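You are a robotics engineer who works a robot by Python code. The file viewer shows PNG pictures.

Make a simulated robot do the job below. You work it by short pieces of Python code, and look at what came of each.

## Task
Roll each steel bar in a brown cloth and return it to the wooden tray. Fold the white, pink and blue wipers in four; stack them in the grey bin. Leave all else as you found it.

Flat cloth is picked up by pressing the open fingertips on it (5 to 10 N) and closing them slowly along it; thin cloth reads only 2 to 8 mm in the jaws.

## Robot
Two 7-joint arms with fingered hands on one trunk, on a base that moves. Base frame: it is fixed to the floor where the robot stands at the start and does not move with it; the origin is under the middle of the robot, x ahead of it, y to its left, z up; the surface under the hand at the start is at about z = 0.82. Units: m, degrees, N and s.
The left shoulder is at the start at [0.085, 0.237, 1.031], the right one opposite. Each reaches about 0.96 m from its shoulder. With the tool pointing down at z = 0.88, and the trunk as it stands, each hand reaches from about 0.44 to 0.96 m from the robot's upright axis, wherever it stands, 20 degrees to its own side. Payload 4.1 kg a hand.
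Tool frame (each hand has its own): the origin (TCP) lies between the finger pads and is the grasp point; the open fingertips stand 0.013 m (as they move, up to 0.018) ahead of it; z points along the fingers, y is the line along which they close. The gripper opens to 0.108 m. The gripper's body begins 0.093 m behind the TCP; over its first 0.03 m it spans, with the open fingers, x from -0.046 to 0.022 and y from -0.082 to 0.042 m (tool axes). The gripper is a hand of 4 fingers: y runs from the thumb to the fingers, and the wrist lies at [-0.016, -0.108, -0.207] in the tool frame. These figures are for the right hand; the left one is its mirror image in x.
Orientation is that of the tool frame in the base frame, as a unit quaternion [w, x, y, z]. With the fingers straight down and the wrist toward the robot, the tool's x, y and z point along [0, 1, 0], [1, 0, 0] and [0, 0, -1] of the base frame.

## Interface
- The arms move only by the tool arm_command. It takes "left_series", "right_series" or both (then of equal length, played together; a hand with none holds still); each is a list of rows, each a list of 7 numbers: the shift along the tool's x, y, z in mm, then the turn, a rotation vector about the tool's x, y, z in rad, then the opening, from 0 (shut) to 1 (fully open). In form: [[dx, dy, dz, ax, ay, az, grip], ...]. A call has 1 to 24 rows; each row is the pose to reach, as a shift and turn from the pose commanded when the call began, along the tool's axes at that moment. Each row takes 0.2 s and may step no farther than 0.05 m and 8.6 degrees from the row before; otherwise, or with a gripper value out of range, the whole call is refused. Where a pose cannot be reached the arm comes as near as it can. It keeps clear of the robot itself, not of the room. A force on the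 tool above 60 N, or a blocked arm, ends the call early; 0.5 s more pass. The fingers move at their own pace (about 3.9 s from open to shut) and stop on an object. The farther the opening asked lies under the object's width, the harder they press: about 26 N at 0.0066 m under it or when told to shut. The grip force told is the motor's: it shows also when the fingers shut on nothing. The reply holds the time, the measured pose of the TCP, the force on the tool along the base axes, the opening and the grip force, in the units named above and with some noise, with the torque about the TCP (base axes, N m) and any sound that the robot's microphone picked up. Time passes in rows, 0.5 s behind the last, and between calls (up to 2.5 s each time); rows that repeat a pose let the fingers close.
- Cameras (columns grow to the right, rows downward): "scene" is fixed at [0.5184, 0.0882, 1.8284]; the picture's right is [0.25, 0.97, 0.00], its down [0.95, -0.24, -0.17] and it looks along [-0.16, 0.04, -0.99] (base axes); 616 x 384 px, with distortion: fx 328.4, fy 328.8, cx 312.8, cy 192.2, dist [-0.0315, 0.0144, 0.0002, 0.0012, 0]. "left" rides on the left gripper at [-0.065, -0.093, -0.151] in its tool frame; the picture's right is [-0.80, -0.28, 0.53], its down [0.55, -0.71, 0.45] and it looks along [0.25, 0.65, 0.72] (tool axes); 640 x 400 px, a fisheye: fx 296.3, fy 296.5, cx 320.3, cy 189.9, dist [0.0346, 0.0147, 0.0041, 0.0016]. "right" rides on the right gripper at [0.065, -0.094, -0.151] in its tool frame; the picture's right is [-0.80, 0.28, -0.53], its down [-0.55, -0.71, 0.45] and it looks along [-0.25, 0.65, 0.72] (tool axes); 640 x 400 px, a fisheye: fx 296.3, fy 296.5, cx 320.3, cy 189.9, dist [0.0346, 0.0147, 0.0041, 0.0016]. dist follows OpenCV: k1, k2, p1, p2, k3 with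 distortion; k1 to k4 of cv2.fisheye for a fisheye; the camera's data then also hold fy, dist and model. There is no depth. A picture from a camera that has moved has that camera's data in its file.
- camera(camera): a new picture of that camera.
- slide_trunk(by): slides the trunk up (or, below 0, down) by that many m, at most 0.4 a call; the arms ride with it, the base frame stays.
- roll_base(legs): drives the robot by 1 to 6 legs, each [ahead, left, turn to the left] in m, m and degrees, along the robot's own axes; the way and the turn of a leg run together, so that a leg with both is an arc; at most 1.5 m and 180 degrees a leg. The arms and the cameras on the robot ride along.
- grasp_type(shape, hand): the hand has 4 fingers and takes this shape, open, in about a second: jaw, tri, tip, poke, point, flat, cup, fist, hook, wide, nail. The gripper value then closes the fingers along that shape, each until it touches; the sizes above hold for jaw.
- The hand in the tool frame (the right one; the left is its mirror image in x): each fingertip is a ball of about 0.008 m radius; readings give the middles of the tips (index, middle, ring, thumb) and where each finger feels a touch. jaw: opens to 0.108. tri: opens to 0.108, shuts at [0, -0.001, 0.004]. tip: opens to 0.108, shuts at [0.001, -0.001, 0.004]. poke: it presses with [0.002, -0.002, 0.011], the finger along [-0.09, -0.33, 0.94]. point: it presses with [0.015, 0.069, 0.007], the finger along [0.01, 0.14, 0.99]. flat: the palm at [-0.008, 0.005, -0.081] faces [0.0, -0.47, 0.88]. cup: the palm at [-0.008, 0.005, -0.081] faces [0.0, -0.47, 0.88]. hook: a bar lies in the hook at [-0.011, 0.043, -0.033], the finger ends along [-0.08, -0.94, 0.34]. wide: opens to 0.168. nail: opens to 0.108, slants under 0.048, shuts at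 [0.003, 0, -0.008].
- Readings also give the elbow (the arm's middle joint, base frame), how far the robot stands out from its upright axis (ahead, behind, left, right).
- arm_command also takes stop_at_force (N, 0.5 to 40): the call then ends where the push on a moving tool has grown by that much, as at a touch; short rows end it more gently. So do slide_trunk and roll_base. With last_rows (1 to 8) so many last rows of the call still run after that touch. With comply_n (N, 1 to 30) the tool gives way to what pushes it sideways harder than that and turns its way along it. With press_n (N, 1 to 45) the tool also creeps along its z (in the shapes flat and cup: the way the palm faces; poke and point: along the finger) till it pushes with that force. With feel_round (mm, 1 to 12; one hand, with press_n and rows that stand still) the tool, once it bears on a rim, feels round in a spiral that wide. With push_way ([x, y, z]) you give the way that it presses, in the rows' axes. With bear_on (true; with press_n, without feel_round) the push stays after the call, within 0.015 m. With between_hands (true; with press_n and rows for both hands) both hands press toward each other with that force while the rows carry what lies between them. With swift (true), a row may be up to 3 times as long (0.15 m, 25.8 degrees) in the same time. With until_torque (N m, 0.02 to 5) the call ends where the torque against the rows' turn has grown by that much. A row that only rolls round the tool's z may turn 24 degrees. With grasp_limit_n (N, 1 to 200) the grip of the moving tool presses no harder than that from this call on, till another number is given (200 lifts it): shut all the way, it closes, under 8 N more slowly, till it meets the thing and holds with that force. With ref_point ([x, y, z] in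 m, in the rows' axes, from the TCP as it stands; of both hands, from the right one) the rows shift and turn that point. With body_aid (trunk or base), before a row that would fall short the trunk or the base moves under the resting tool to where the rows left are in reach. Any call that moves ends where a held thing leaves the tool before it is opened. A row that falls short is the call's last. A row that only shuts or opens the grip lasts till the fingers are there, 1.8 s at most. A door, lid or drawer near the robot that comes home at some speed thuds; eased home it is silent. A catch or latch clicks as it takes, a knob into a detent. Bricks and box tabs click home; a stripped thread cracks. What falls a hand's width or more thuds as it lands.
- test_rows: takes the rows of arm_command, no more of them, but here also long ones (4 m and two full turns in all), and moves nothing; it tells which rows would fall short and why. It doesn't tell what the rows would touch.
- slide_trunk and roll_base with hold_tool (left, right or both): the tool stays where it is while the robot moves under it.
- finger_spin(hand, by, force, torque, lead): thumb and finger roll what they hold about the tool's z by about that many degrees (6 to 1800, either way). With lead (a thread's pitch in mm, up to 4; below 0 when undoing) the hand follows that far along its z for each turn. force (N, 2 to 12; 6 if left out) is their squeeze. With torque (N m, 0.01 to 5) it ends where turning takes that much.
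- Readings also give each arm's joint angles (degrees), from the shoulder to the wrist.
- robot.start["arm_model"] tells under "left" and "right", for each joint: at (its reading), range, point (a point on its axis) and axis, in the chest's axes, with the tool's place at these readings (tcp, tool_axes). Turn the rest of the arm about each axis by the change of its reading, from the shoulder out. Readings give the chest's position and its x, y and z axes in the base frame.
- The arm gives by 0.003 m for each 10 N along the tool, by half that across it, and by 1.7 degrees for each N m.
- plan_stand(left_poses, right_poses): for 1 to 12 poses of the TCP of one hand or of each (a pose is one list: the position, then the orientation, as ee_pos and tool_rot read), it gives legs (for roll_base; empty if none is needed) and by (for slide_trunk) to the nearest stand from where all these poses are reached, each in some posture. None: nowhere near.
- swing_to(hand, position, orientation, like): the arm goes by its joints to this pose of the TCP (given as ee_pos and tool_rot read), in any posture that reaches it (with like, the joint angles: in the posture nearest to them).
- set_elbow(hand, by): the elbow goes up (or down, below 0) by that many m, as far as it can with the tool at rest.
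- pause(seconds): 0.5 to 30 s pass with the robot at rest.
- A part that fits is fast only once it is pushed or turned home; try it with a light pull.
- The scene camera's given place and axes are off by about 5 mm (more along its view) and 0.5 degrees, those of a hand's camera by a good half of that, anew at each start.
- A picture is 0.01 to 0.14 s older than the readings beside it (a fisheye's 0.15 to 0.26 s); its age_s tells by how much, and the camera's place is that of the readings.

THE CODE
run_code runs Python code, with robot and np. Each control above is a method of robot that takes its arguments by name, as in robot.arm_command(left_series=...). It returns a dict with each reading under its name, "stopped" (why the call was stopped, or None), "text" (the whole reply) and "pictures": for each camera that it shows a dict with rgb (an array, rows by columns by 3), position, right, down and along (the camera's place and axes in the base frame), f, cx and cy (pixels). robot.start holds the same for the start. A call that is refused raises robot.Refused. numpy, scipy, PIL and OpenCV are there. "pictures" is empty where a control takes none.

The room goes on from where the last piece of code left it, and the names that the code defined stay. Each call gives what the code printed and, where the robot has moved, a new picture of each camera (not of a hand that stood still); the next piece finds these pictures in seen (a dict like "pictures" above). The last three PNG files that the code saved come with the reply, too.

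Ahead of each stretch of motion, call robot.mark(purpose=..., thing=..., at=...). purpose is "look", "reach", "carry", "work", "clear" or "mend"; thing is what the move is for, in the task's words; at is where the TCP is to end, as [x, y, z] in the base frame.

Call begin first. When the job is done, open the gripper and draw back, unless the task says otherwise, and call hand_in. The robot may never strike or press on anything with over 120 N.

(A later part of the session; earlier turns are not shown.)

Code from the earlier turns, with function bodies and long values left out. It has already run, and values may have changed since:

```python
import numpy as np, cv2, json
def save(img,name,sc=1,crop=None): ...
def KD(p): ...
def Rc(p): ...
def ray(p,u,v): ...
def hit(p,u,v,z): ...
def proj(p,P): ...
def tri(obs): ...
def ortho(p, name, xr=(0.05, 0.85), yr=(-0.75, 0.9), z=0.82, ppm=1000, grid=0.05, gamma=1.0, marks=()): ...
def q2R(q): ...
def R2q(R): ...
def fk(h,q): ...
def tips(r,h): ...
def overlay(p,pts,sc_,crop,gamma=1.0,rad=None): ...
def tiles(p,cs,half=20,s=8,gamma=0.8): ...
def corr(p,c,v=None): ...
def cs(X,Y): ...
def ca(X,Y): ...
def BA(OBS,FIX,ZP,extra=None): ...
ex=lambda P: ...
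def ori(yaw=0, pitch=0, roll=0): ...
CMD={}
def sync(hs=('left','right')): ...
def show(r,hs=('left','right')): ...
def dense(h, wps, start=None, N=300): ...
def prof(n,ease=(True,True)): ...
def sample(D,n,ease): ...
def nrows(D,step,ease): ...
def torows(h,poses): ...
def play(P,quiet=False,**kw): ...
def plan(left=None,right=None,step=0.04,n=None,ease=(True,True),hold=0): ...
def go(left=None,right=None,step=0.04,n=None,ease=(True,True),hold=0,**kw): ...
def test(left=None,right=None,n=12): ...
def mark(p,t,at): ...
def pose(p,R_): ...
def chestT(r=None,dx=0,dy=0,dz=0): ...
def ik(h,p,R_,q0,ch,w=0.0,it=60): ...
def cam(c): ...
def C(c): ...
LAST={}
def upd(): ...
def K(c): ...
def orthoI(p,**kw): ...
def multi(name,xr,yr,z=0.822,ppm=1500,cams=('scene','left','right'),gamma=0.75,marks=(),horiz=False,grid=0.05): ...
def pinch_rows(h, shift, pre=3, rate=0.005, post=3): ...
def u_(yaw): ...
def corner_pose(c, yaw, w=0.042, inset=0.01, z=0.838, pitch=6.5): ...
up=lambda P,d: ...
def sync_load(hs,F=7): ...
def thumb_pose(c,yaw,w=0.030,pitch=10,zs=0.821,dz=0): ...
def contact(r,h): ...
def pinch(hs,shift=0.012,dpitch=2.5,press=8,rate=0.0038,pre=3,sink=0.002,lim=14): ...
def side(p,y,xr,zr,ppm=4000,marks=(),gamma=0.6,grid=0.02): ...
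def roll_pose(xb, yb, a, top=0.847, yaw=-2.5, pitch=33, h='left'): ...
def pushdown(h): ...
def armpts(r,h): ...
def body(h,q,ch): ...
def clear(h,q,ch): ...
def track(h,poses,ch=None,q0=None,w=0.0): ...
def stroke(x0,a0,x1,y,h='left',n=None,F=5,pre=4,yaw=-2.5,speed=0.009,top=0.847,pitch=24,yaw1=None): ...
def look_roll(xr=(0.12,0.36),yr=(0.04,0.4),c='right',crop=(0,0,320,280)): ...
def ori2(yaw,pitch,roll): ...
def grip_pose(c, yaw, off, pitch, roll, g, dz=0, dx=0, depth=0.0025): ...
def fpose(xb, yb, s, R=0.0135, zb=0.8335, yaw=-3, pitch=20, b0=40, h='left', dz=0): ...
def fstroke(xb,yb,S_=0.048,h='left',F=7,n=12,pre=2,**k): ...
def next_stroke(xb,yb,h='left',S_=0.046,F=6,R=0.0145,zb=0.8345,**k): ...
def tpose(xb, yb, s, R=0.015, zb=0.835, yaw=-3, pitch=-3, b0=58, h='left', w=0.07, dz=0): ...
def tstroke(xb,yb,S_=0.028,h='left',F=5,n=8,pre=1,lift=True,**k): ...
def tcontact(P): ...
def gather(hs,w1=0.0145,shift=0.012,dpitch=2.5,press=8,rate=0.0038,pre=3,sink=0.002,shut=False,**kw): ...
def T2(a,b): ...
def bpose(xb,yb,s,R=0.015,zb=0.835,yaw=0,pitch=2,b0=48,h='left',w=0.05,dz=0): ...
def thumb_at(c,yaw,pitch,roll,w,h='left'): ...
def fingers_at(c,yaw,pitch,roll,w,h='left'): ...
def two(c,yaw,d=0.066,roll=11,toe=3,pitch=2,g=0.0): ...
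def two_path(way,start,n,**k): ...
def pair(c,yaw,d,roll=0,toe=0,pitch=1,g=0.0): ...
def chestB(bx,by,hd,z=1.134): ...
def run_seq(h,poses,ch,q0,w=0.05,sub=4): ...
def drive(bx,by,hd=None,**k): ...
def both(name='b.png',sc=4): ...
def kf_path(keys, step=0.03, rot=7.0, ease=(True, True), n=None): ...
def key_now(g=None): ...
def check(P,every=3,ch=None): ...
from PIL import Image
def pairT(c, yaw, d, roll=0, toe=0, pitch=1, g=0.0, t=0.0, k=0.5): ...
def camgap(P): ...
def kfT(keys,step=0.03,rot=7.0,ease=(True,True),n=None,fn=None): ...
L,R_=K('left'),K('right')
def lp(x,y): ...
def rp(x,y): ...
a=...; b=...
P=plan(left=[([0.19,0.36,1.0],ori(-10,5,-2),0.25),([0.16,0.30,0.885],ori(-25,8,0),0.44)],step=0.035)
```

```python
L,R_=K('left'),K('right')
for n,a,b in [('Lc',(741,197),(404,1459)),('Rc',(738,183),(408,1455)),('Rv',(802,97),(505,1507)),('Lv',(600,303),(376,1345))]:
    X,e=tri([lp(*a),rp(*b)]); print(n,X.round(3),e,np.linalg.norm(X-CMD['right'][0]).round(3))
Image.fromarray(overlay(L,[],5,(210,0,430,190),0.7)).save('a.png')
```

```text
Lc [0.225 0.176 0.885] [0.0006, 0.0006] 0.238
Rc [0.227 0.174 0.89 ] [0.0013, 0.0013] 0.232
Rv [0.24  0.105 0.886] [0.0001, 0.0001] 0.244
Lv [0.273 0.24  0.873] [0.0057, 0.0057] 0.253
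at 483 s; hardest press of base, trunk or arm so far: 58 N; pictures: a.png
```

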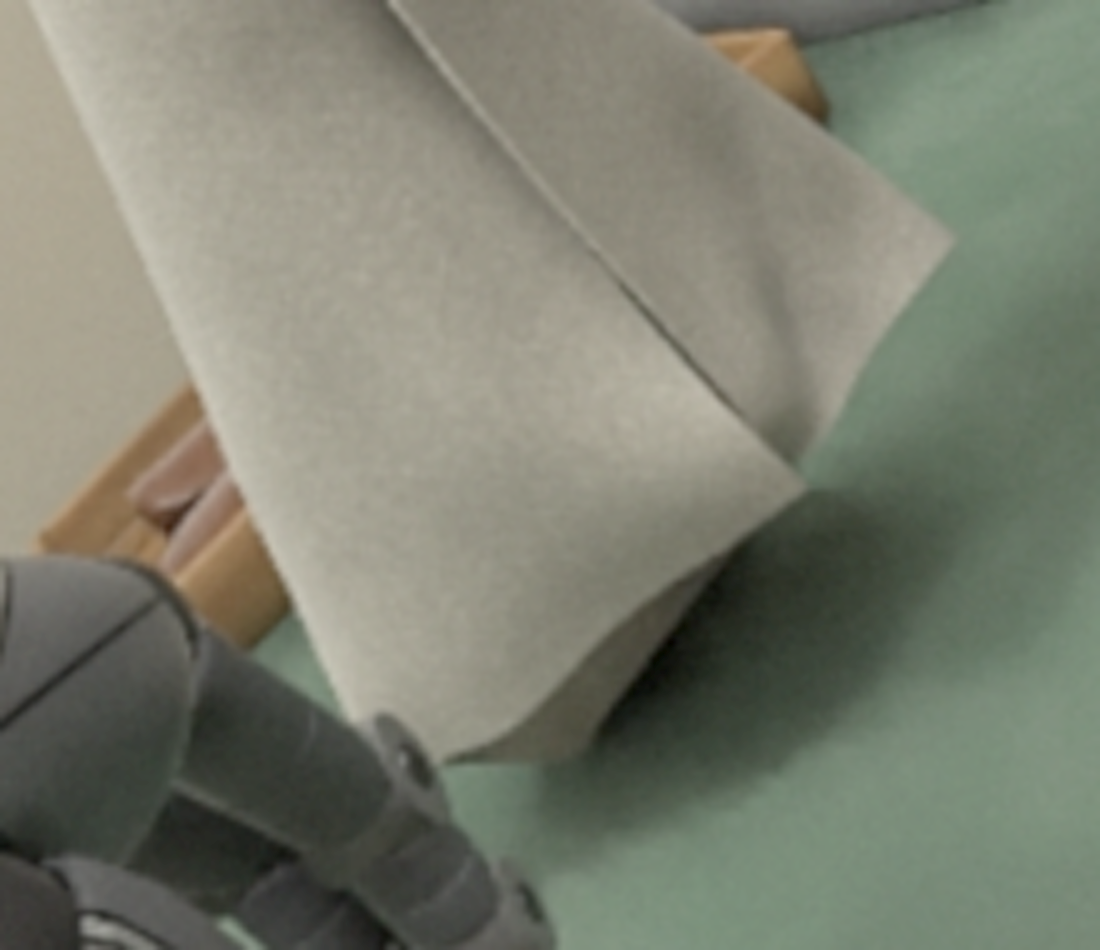

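```python
u=u_(-25); c=np.array([0.215,0.195,0])
W=[(c+u*0.05+[0,0,1.06],ori(10,0,0),0),(c+u*0.085+[0,0,1.02],ori(8,0,0),0),(c+u*0.15+[0,0,0.958],ori(5,0,0),0),(c+u*0.205+[0,0,0.905],ori(3,0,0),0)]
P=plan(right=W,step=0.018); print(len(P['right'])); check(P)
mark('mend','white wiper',W[-1][0])
r=play(P); both()
multi('m.png',(0.14,0.44),(0.02,0.32),z=0.823,ppm=1800,horiz=True)
```

```text
18
right err 0.0000 margin [(24, 6), (29, 6), (28, 6), (24, 6), (19, 6), (13, 6), (13, 6)] clear 0.214 [  85.   47.  -88.   50.  -90.   46. -159.]
t 487.1 stopped: None | base [-0.4409, 0.3558, -0.9] chest z 1.1343
  right [0.401, 0.1084, 0.9046] yaw/pitch/roll [ 3.3 -0.2 -0.2] F [-0.4, -0.1, -0.1] T [0.06, -0.12, -0.06] w 0.0042 gf 14.1 elb [-0.007, -0.033, 1.209] q [92.5, 46.0, -107.4, 50.8, -73.5, 37.8, -160.4]
  * right joints allow a turn about the tool's z of [70.0, 0.0]
  * hardest press of base, trunk or arm so far 58 N
  * stops so far 1
at 487 s; hardest press of base, trunk or arm so far: 58 N; pictures: scene, right, b.png, m.png
```

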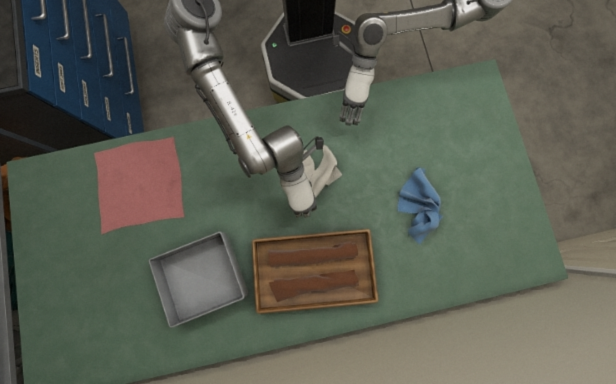

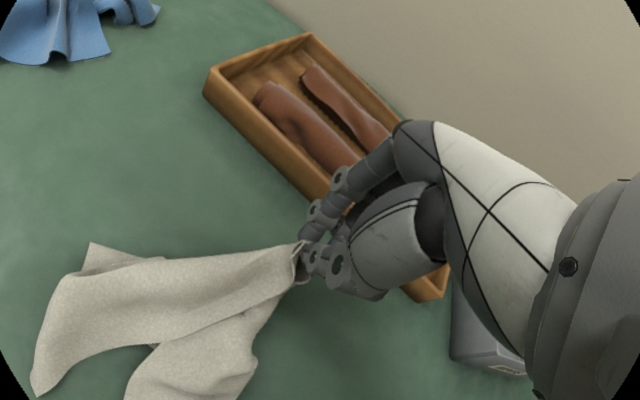

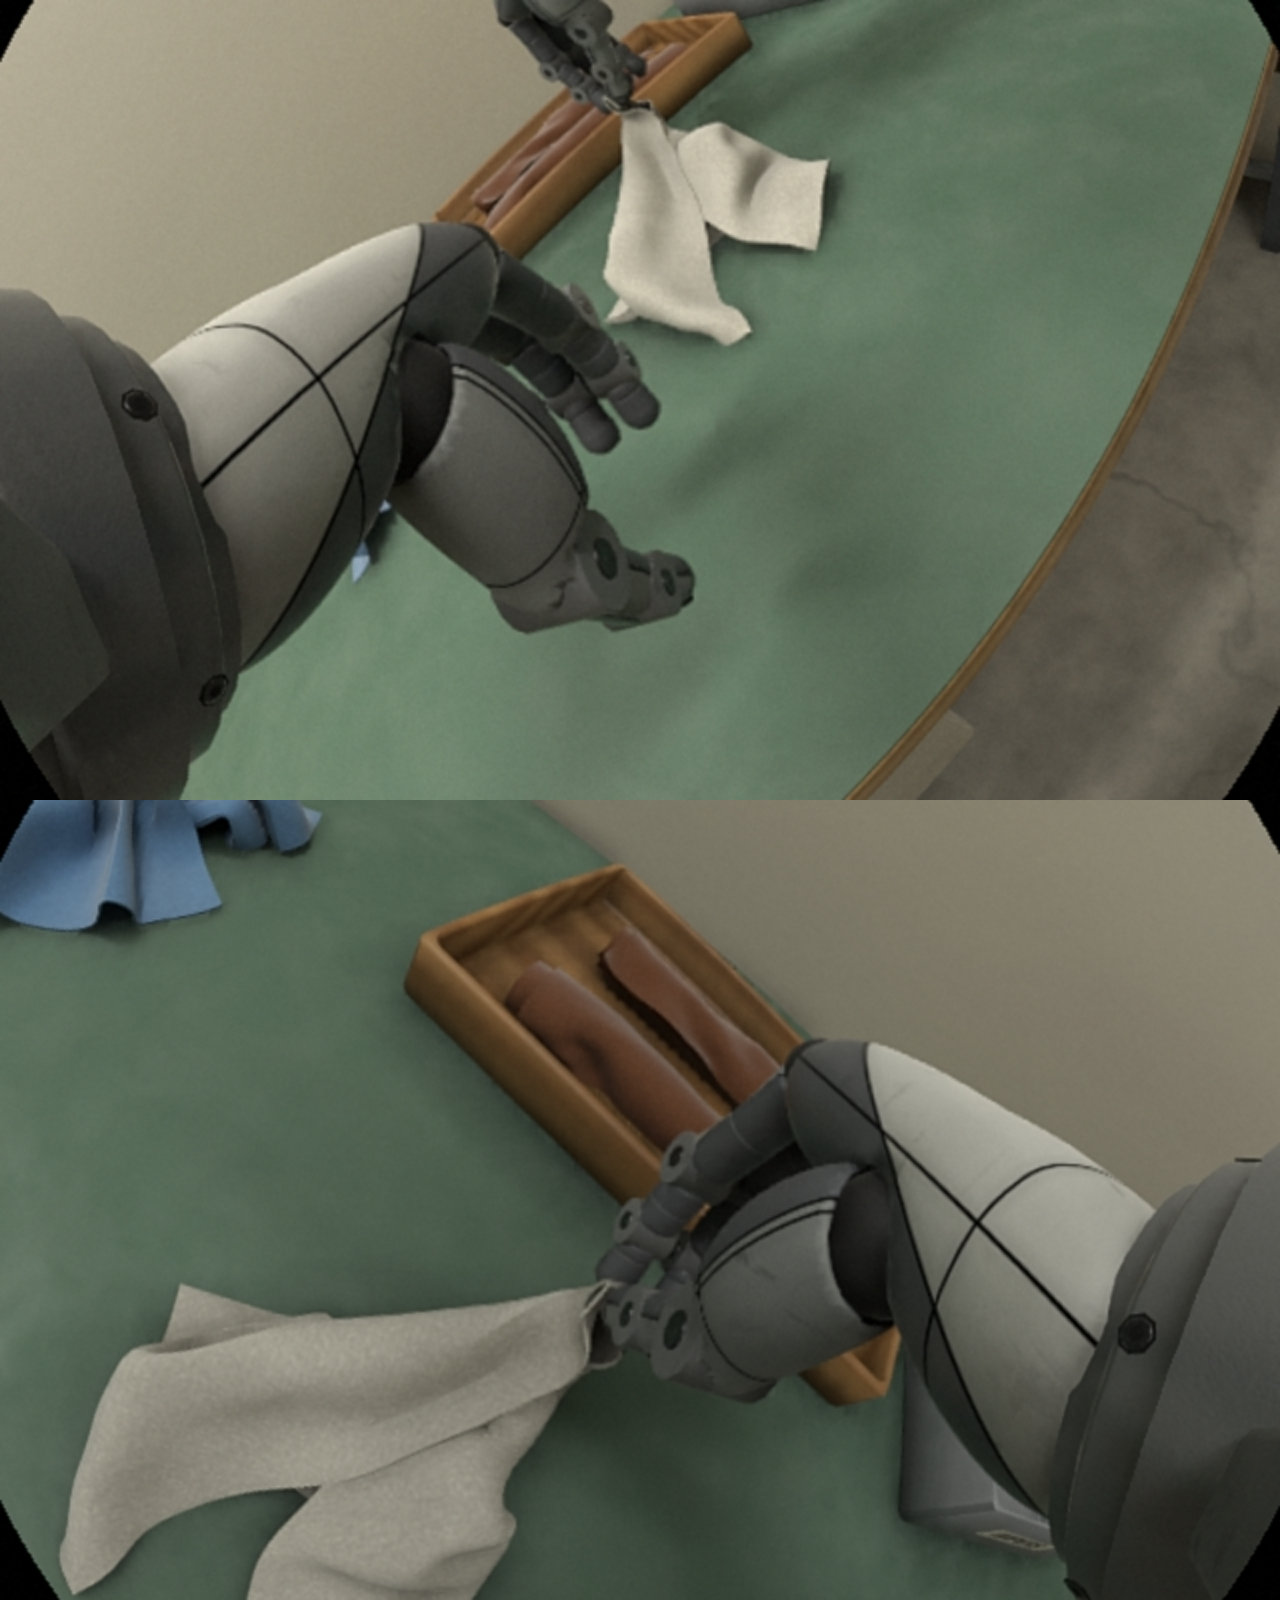

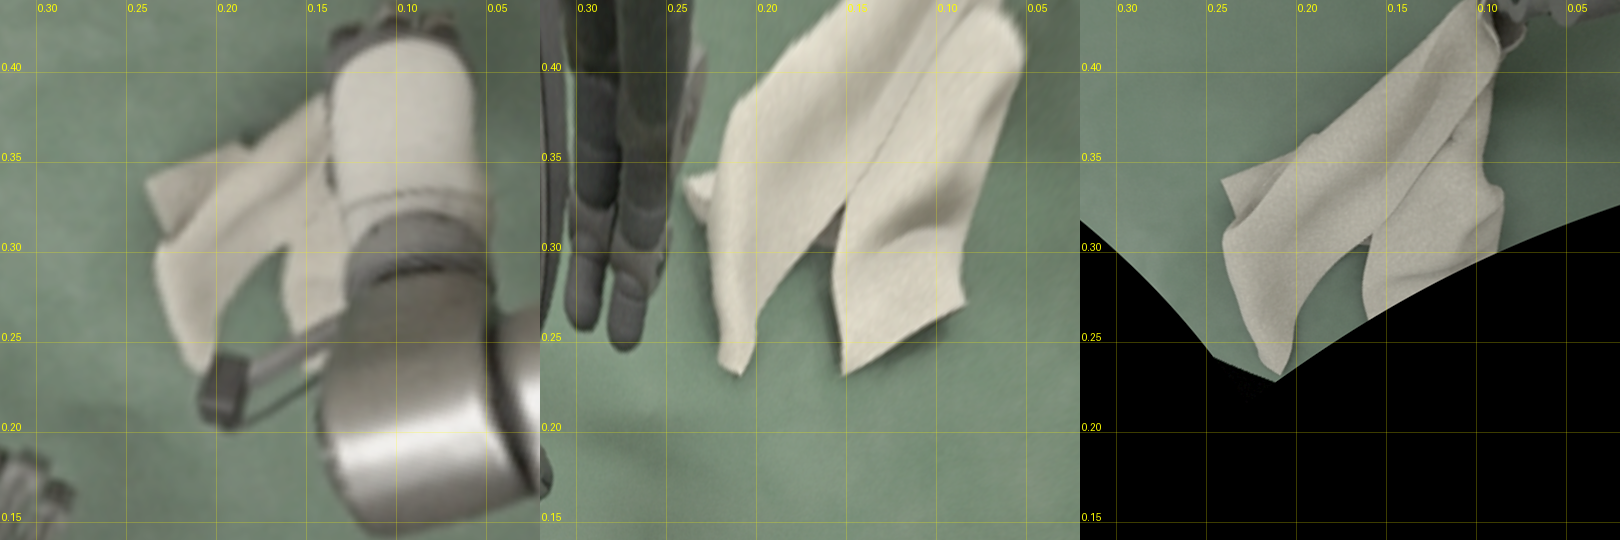

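```python
both()
Image.fromarray(overlay(K('left'),[],8,(290,40,430,185),0.9)).save('a.png')
Image.fromarray(overlay(K('right'),[],4,(10,220,330,400),0.9)).save('c.png')
```

```text
at 487 s; hardest press of base, trunk or arm so far: 58 N; pictures: b.png, a.png, c.png
```

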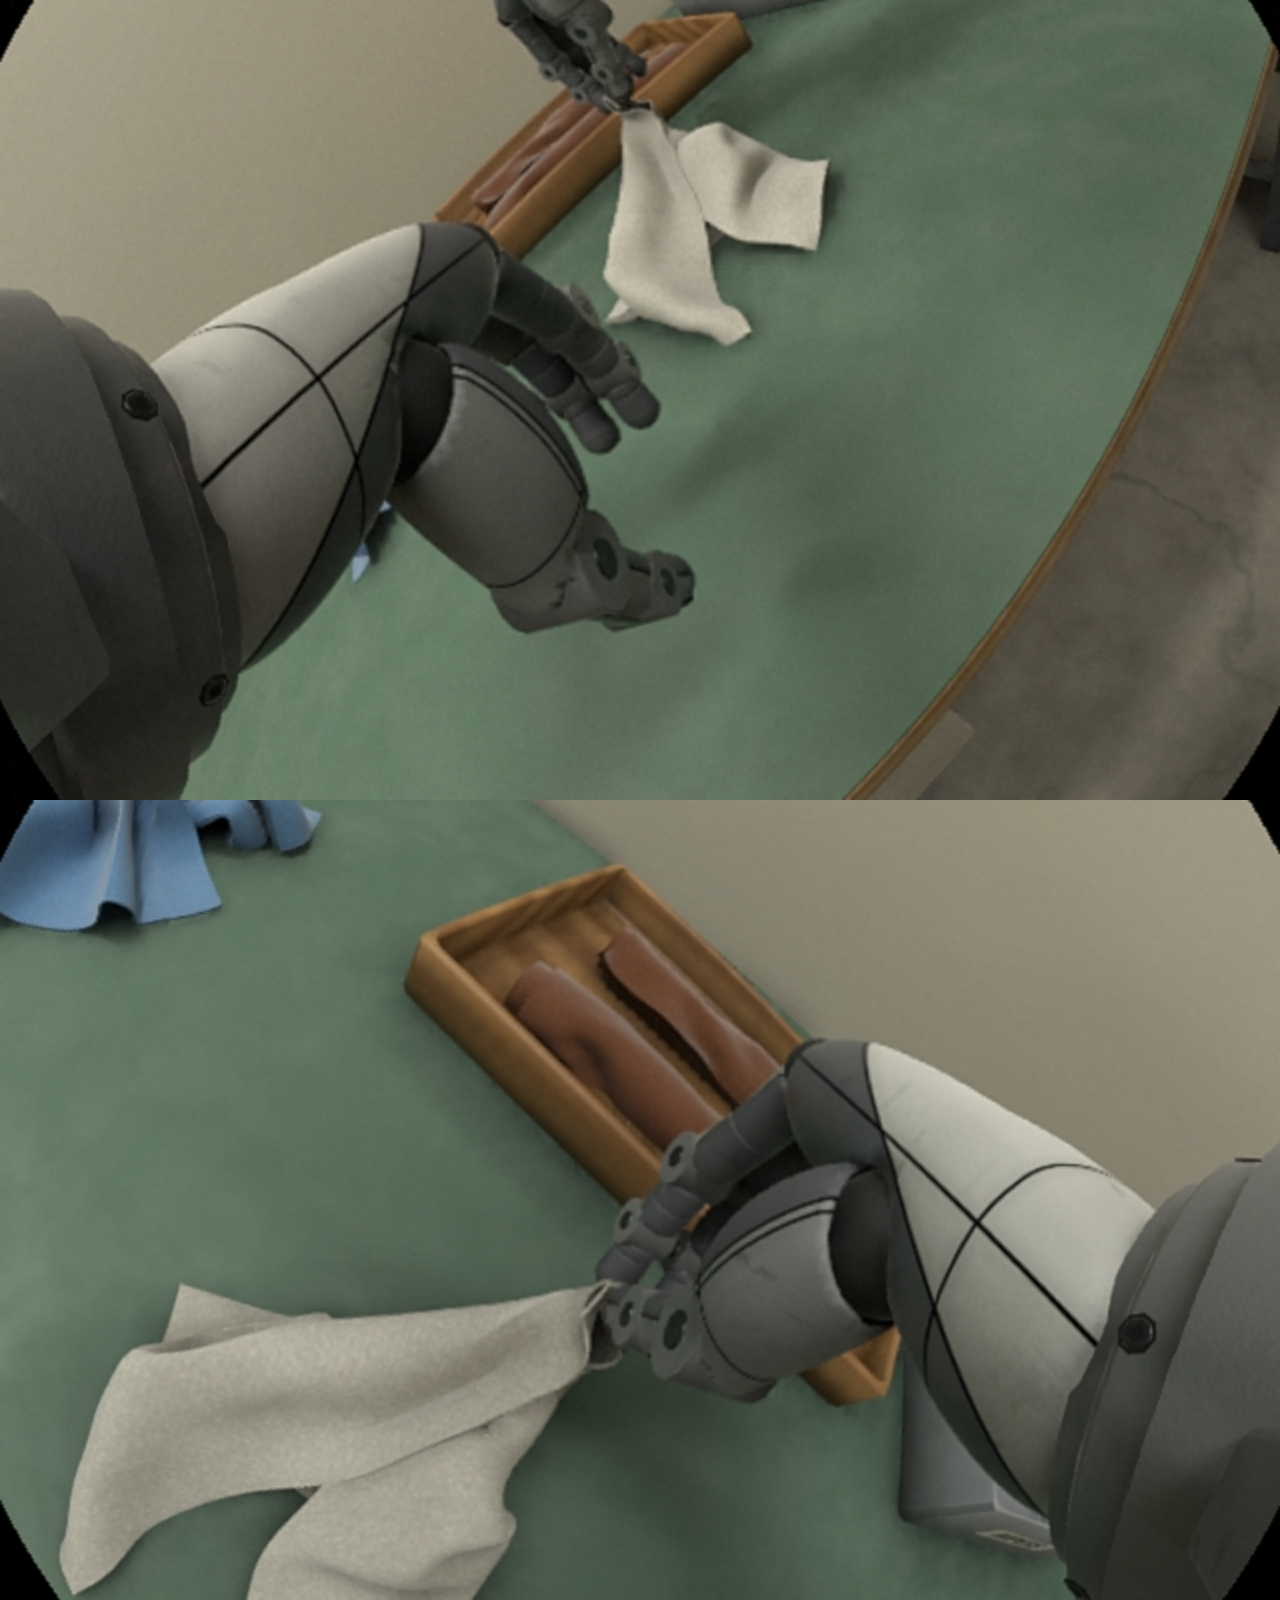

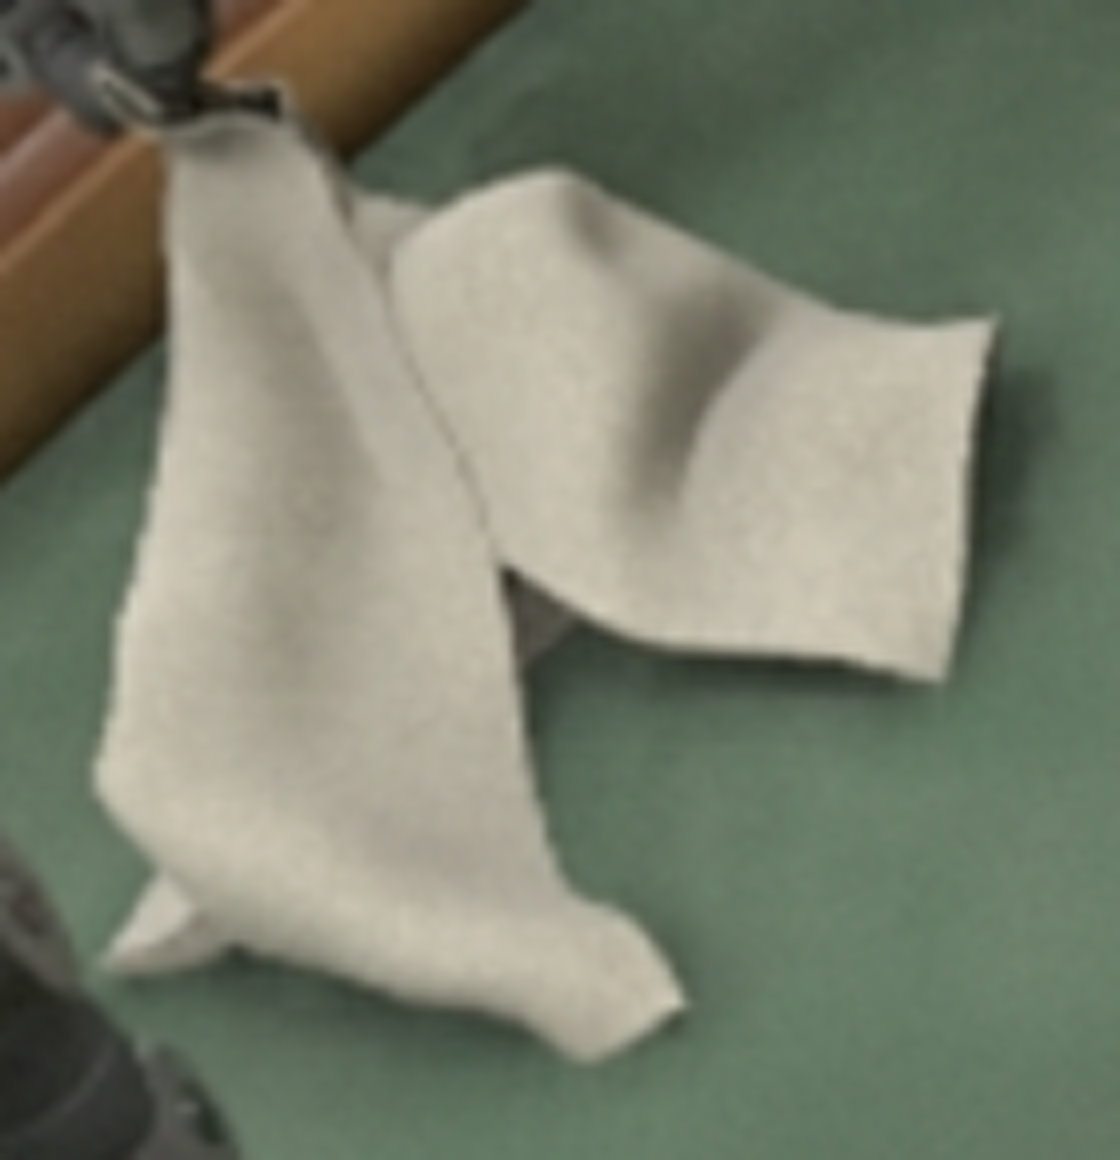

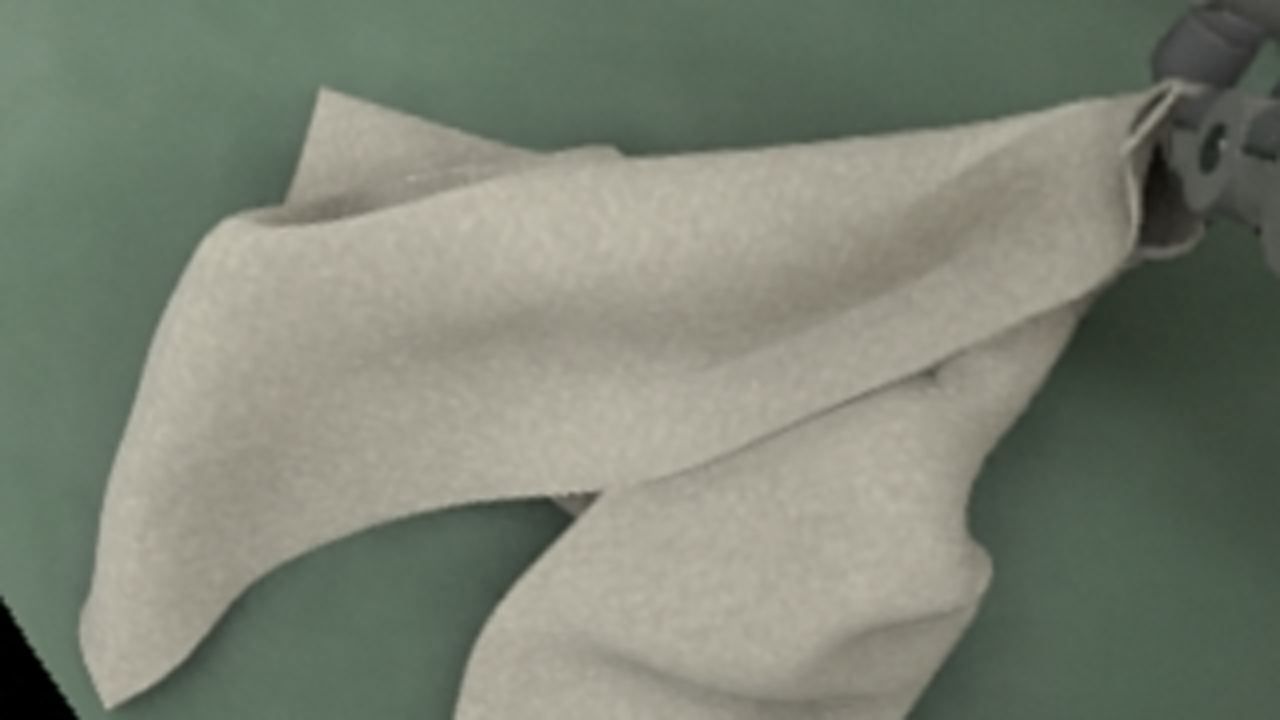

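```python
L,R_=K('left'),K('right')
def lp(x,y): return (L,290+x/8-.5,40+y/8-.5)
def rp(x,y): return (R_,10+x/4-.5,220+y/4-.5)
for n,a,b in [('tip',(688,1005),(107,708)),('t2',(590,1062),(80,635)),('sh',(97,775),(225,222)),('e1',(565,888),(250,585)),('e2',(635,925),(185,662)),('dg',(105,965),(322,88))]:
    X,e=tri([lp(*a),rp(*b)]); print(n,X.round(3),e)
for yaw in (30,45,60):
    print(yaw); track('left',[([0.23,0.22,0.88],ori(yaw,2,-6)),([0.25,0.212,0.833],ori(yaw,2,-6))],w=0.02)
    R0=ori(yaw,2,-6); p0=np.array([0.25,0.212,0.833]); print('  wrist',(p0+R0@[0.016,-0.108,-0.207]).round(3),'cam',(p0+R0@[-0.065,-0.093,-0.151]).round(3))
p,Rr0=CMD['right']; print('right wrist',(p+Rr0@[-0.016,-0.108,-0.207]).round(3),'cam',(p+Rr0@[0.065,-0.094,-0.151]).round(3))
```

```text
tip [0.232 0.209 0.823] [0.0004, 0.0004]
t2 [0.239 0.22  0.822] [0.0007, 0.0007]
sh [0.309 0.227 0.864] [0.0005, 0.0005]
e1 [0.263 0.2   0.824] [0.0001, 0.0001]
e2 [0.246 0.202 0.825] [0.0001, 0.0001]
dg [0.34  0.241 0.823] [0.0008, 0.0008]
30
  left [0.23 0.22 0.88] err 0.0000 [  80.   10.  -77.   85.   42. -101.  120.] elb [0.03 0.53 1.07] clear (0.169, 'table') (0.176, 'table')
  left [0.25  0.212 0.833] err 0.0000 [ 81.   8. -85.  77.  45. -92. 122.] elb [0.03 0.51 1.07] clear (0.129, 'table') (0.129, 'table')
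  wrist [0.132 0.187 1.033] cam [0.19  0.12  0.987]
45
  left [0.23 0.22 0.88] err 0.0000 [  82.    5.  -76.   77.   47. -108.  131.] elb [0.02 0.49 1.08] clear (0.169, 'table') (0.18, 'table')
  left [0.25  0.212 0.833] err 0.0000 [ 85.   3. -87.  69.  53. -97. 133.] elb [0.02 0.47 1.08] clear (0.134, 'table') (0.134, 'table')
  wrist [0.142 0.157 1.033] cam [0.215 0.108 0.987]
60
  left [0.23 0.22 0.88] err 0.0000 [  84.    0.  -75.   67.   51. -113.  140.] elb [0.01 0.46 1.08] clear (0.169, 'table') (0.185, 'table')
  left [0.25  0.212 0.833] err 0.0000 [  88.   -3.  -88.   57.   61. -101.  141.] elb [0.   0.43 1.09] clear (0.138, 'table') (0.138, 'table')
  wrist [0.16  0.131 1.033] cam [0.244 0.102 0.987]
right wrist [0.294 0.087 1.112] cam [0.304 0.168 1.056]
at 487 s; hardest press of base, trunk or arm so far: 58 N; pictures: none, as the robot has not moved
```

```python
p,R_,g=thumb_pose([0.236,0.184],45,w=0.044,pitch=3,zs=0.8205)
print(p)
P=plan(left=[([0.215,0.24,0.885],ori(15,5,0),g),(p+[0,0,0.035],R_,g),(p,R_,g)],step=0.025); check(P)
mark('mend','white wiper',p)
r=play(P); print(tips(r,'left').round(4))
r=gather(['left'],w1=0.018,shift=0.004,dpitch=1,press=9,pre=3,sink=0.001)
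both()
```

```text
[0.2585501  0.2065501  0.83488875]
left err 0.0000 margin [(27, 3), (25, 5), (19, 5), (16, 5), (15, 5), (15, 5), (18, 5)] clear 0.137 [ 88.  -3. -90.  57.  59. -96. 125.]
t 491.6 stopped: None | base [-0.441, 0.3558, -0.9] chest z 1.1339
  left [0.2591, 0.206, 0.835] yaw/pitch/roll [44.8  3.1  0. ] F [1.0, 3.0, -0.9] T [-0.53, 0.15, -0.13] w 0.0442 gf 0.0 elb [0.001, 0.435, 1.1] q [88.7, -2.2, -90.0, 57.4, 59.1, -95.7, 125.4]
  * left joints allow a turn about the tool's z of [110.0, -10.0]
  * hardest press of base, trunk or arm so far 58 N
  * stops so far 1
[[0.2861 0.2201 0.8323]
 [0.2742 0.2335 0.8326]
 [0.2603 0.2466 0.836 ]
 [0.2363 0.1868 0.8305]]
t 494.5 stopped: None | base [-0.441, 0.3558, -0.9] chest z 1.134
  left [0.2626, 0.2093, 0.8317] yaw/pitch/roll [45.3  4.2 -0.3] F [1.1, 2.8, 10.9] T [-0.31, 0.07, -0.12] w 0.0154 gf 4.6 elb [-0.001, 0.432, 1.096] q [88.2, -2.9, -90.6, 55.9, 58.2, -95.5, 125.5]
  * left joints allow a turn about the tool's z of [110.0, -10.0]
  * hardest press of base, trunk or arm so far 58 N
  * stops so far 1
left [[-0.0086, 0.0122, 0.003], [0.0099, 0.0129, 0.0032], [0.027, 0.0121, 0.0005], [-0.0017, -0.0066, -0.0008]] tips z [0.8296 0.8294 0.832  0.832 ]
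at 495 s; hardest press of base, trunk or arm so far: 58 N; pictures: scene, left, b.png
```

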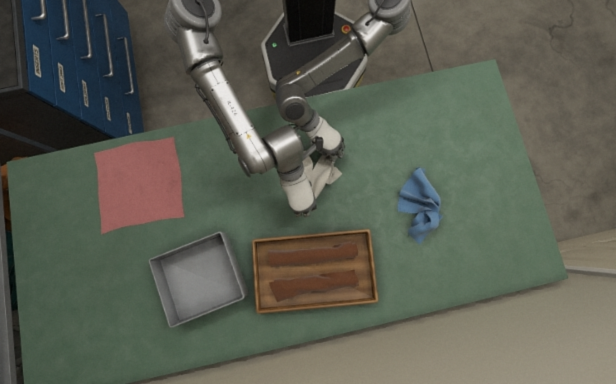

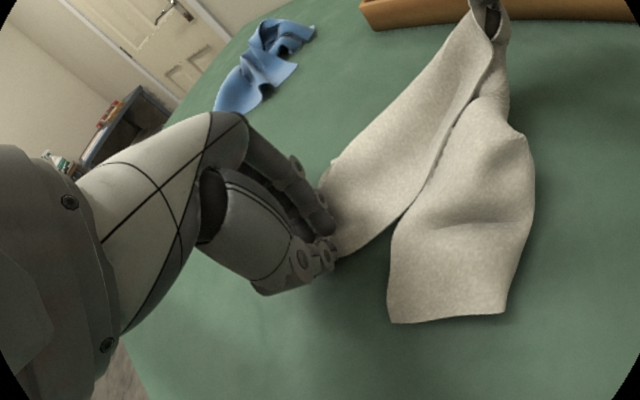

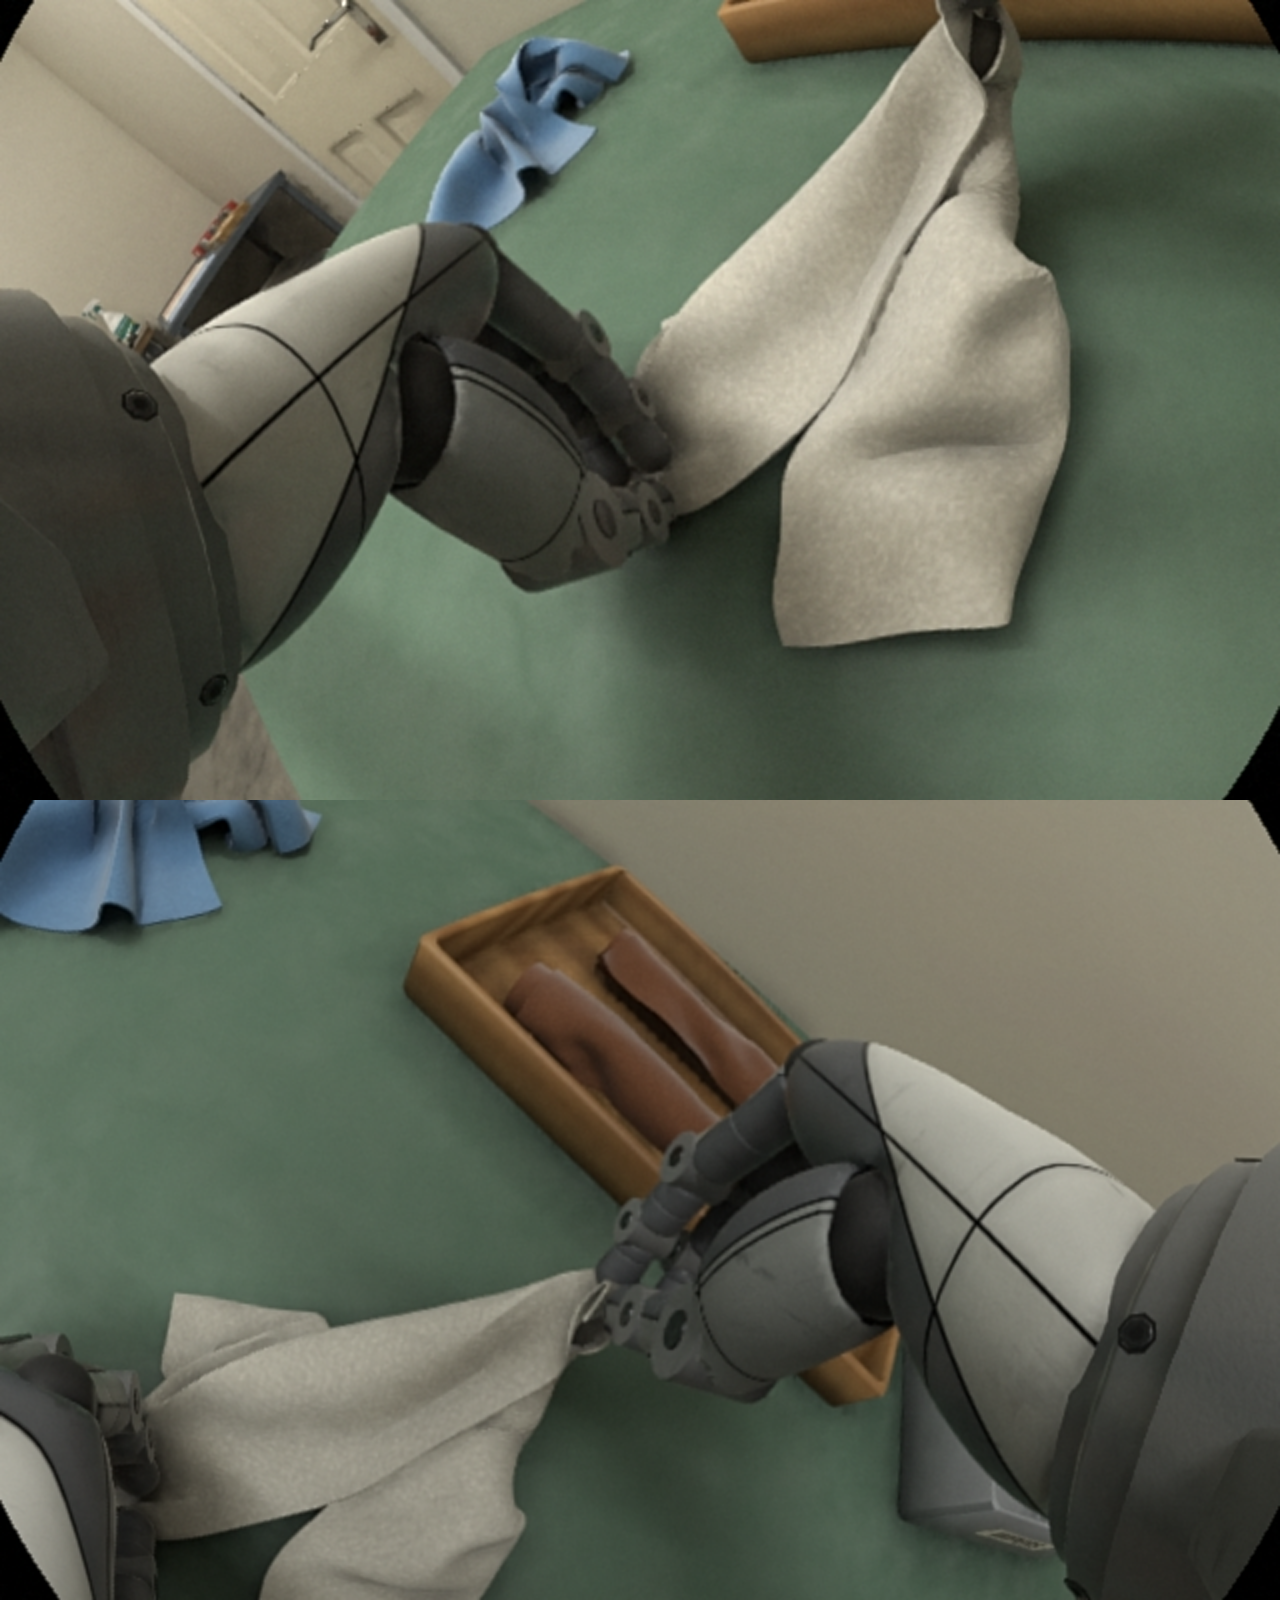

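```python
a=overlay(K('left'),[],8,(270,180,400,290),0.6)
b=overlay(K('right'),[],8,(10,290,140,400),0.6)
Image.fromarray(np.vstack([a,b])).save('a.png')
```

```text
at 495 s; hardest press of base, trunk or arm so far: 58 N; pictures: a.png
```

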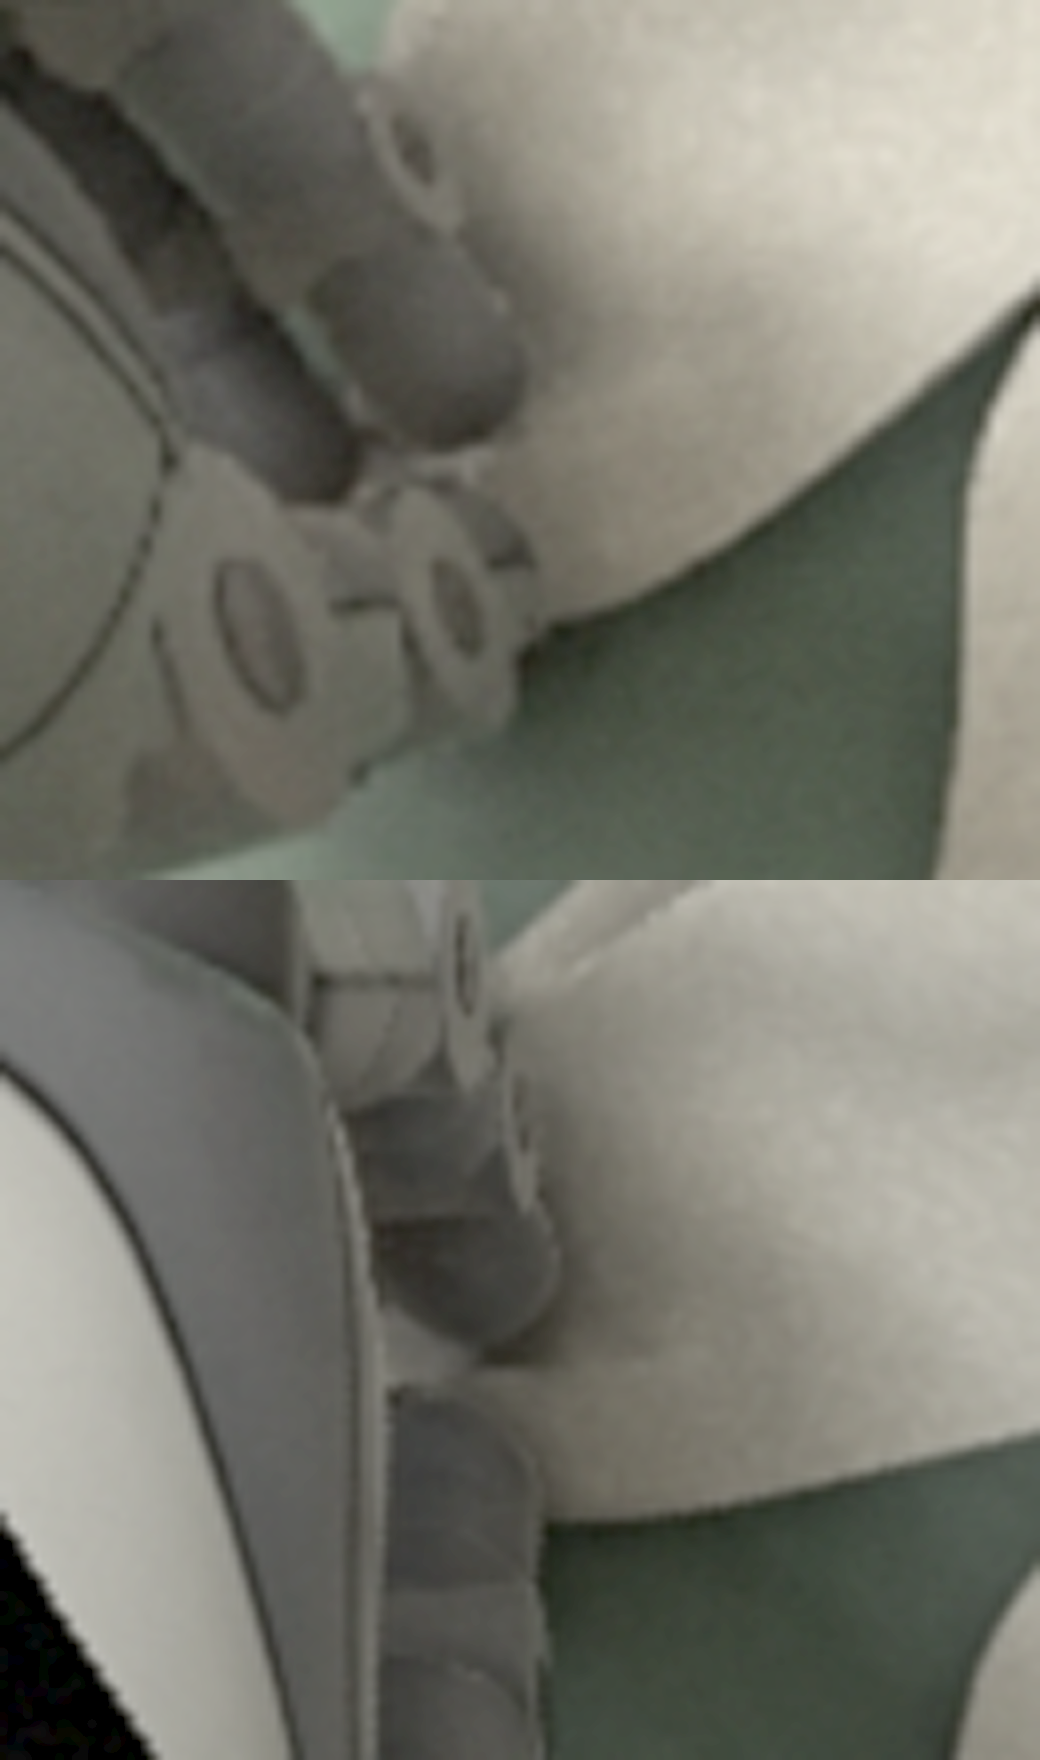

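```python
r=gather(['left'],w1=0.018,shift=0,dpitch=0.5,press=7,pre=0,sink=0,shut=True,grasp_limit_n=14)
p,R_=CMD['left']
r=go(left=[(p+[0,0,0.015],R_,0),(p+[0,0.01,0.06],ori(35,4,0),0)],step=0.015)
print(r['left_fingertips'])
both()
```

```text
t 496.4 stopped: None | base [-0.4409, 0.3558, -0.9] chest z 1.1339
  left [0.2631, 0.2091, 0.8324] yaw/pitch/roll [45.   4.6 -0.3] F [2.1, 3.1, 8.0] T [-0.58, 0.33, -0.05] w 0.0082 gf 13.8 elb [-0.001, 0.432, 1.096] q [88.3, -2.8, -90.8, 56.2, 57.9, -95.6, 125.5]
  * left_mean force [2.03, 2.85, 7.88]
  * right_mean force [-0.31, -0.48, -0.45]
  * left joints allow a turn about the tool's z of [110.0, -10.0]
  * hardest press of base, trunk or arm so far 58 N
  * stops so far 1
left [[-0.0094, 0.0082, 0.0037], [0.0098, 0.0097, 0.0033], [0.027, 0.0067, 0.0], [-0.0022, -0.0054, 0.0016]] tips z [0.8294 0.8298 0.8328 0.8304]
t 498.9 stopped: None | base [-0.4409, 0.3558, -0.9] chest z 1.1329
  left [0.2617, 0.2185, 0.8892] yaw/pitch/roll [34.8  3.8  0.2] F [1.8, 0.6, -0.3] T [-0.15, 0.18, -0.02] w 0.0048 gf 14.1 elb [0.021, 0.478, 1.149] q [93.9, 6.7, -90.5, 71.6, 60.7, -93.8, 121.7]
  * left joints allow a turn about the tool's z of [150.0, -30.0]
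  * hardest press of base, trunk or arm so far 58 N
  * stops so far 1
[[-0.0075, 0.0095, 0.0043], [0.0101, 0.008, 0.0036], [0.0273, 0.0052, -0.0007], [-0.0017, -0.0052, 0.0017]]
at 499 s; hardest press of base, trunk or arm so far: 58 N; pictures: scene, left, b.png
```

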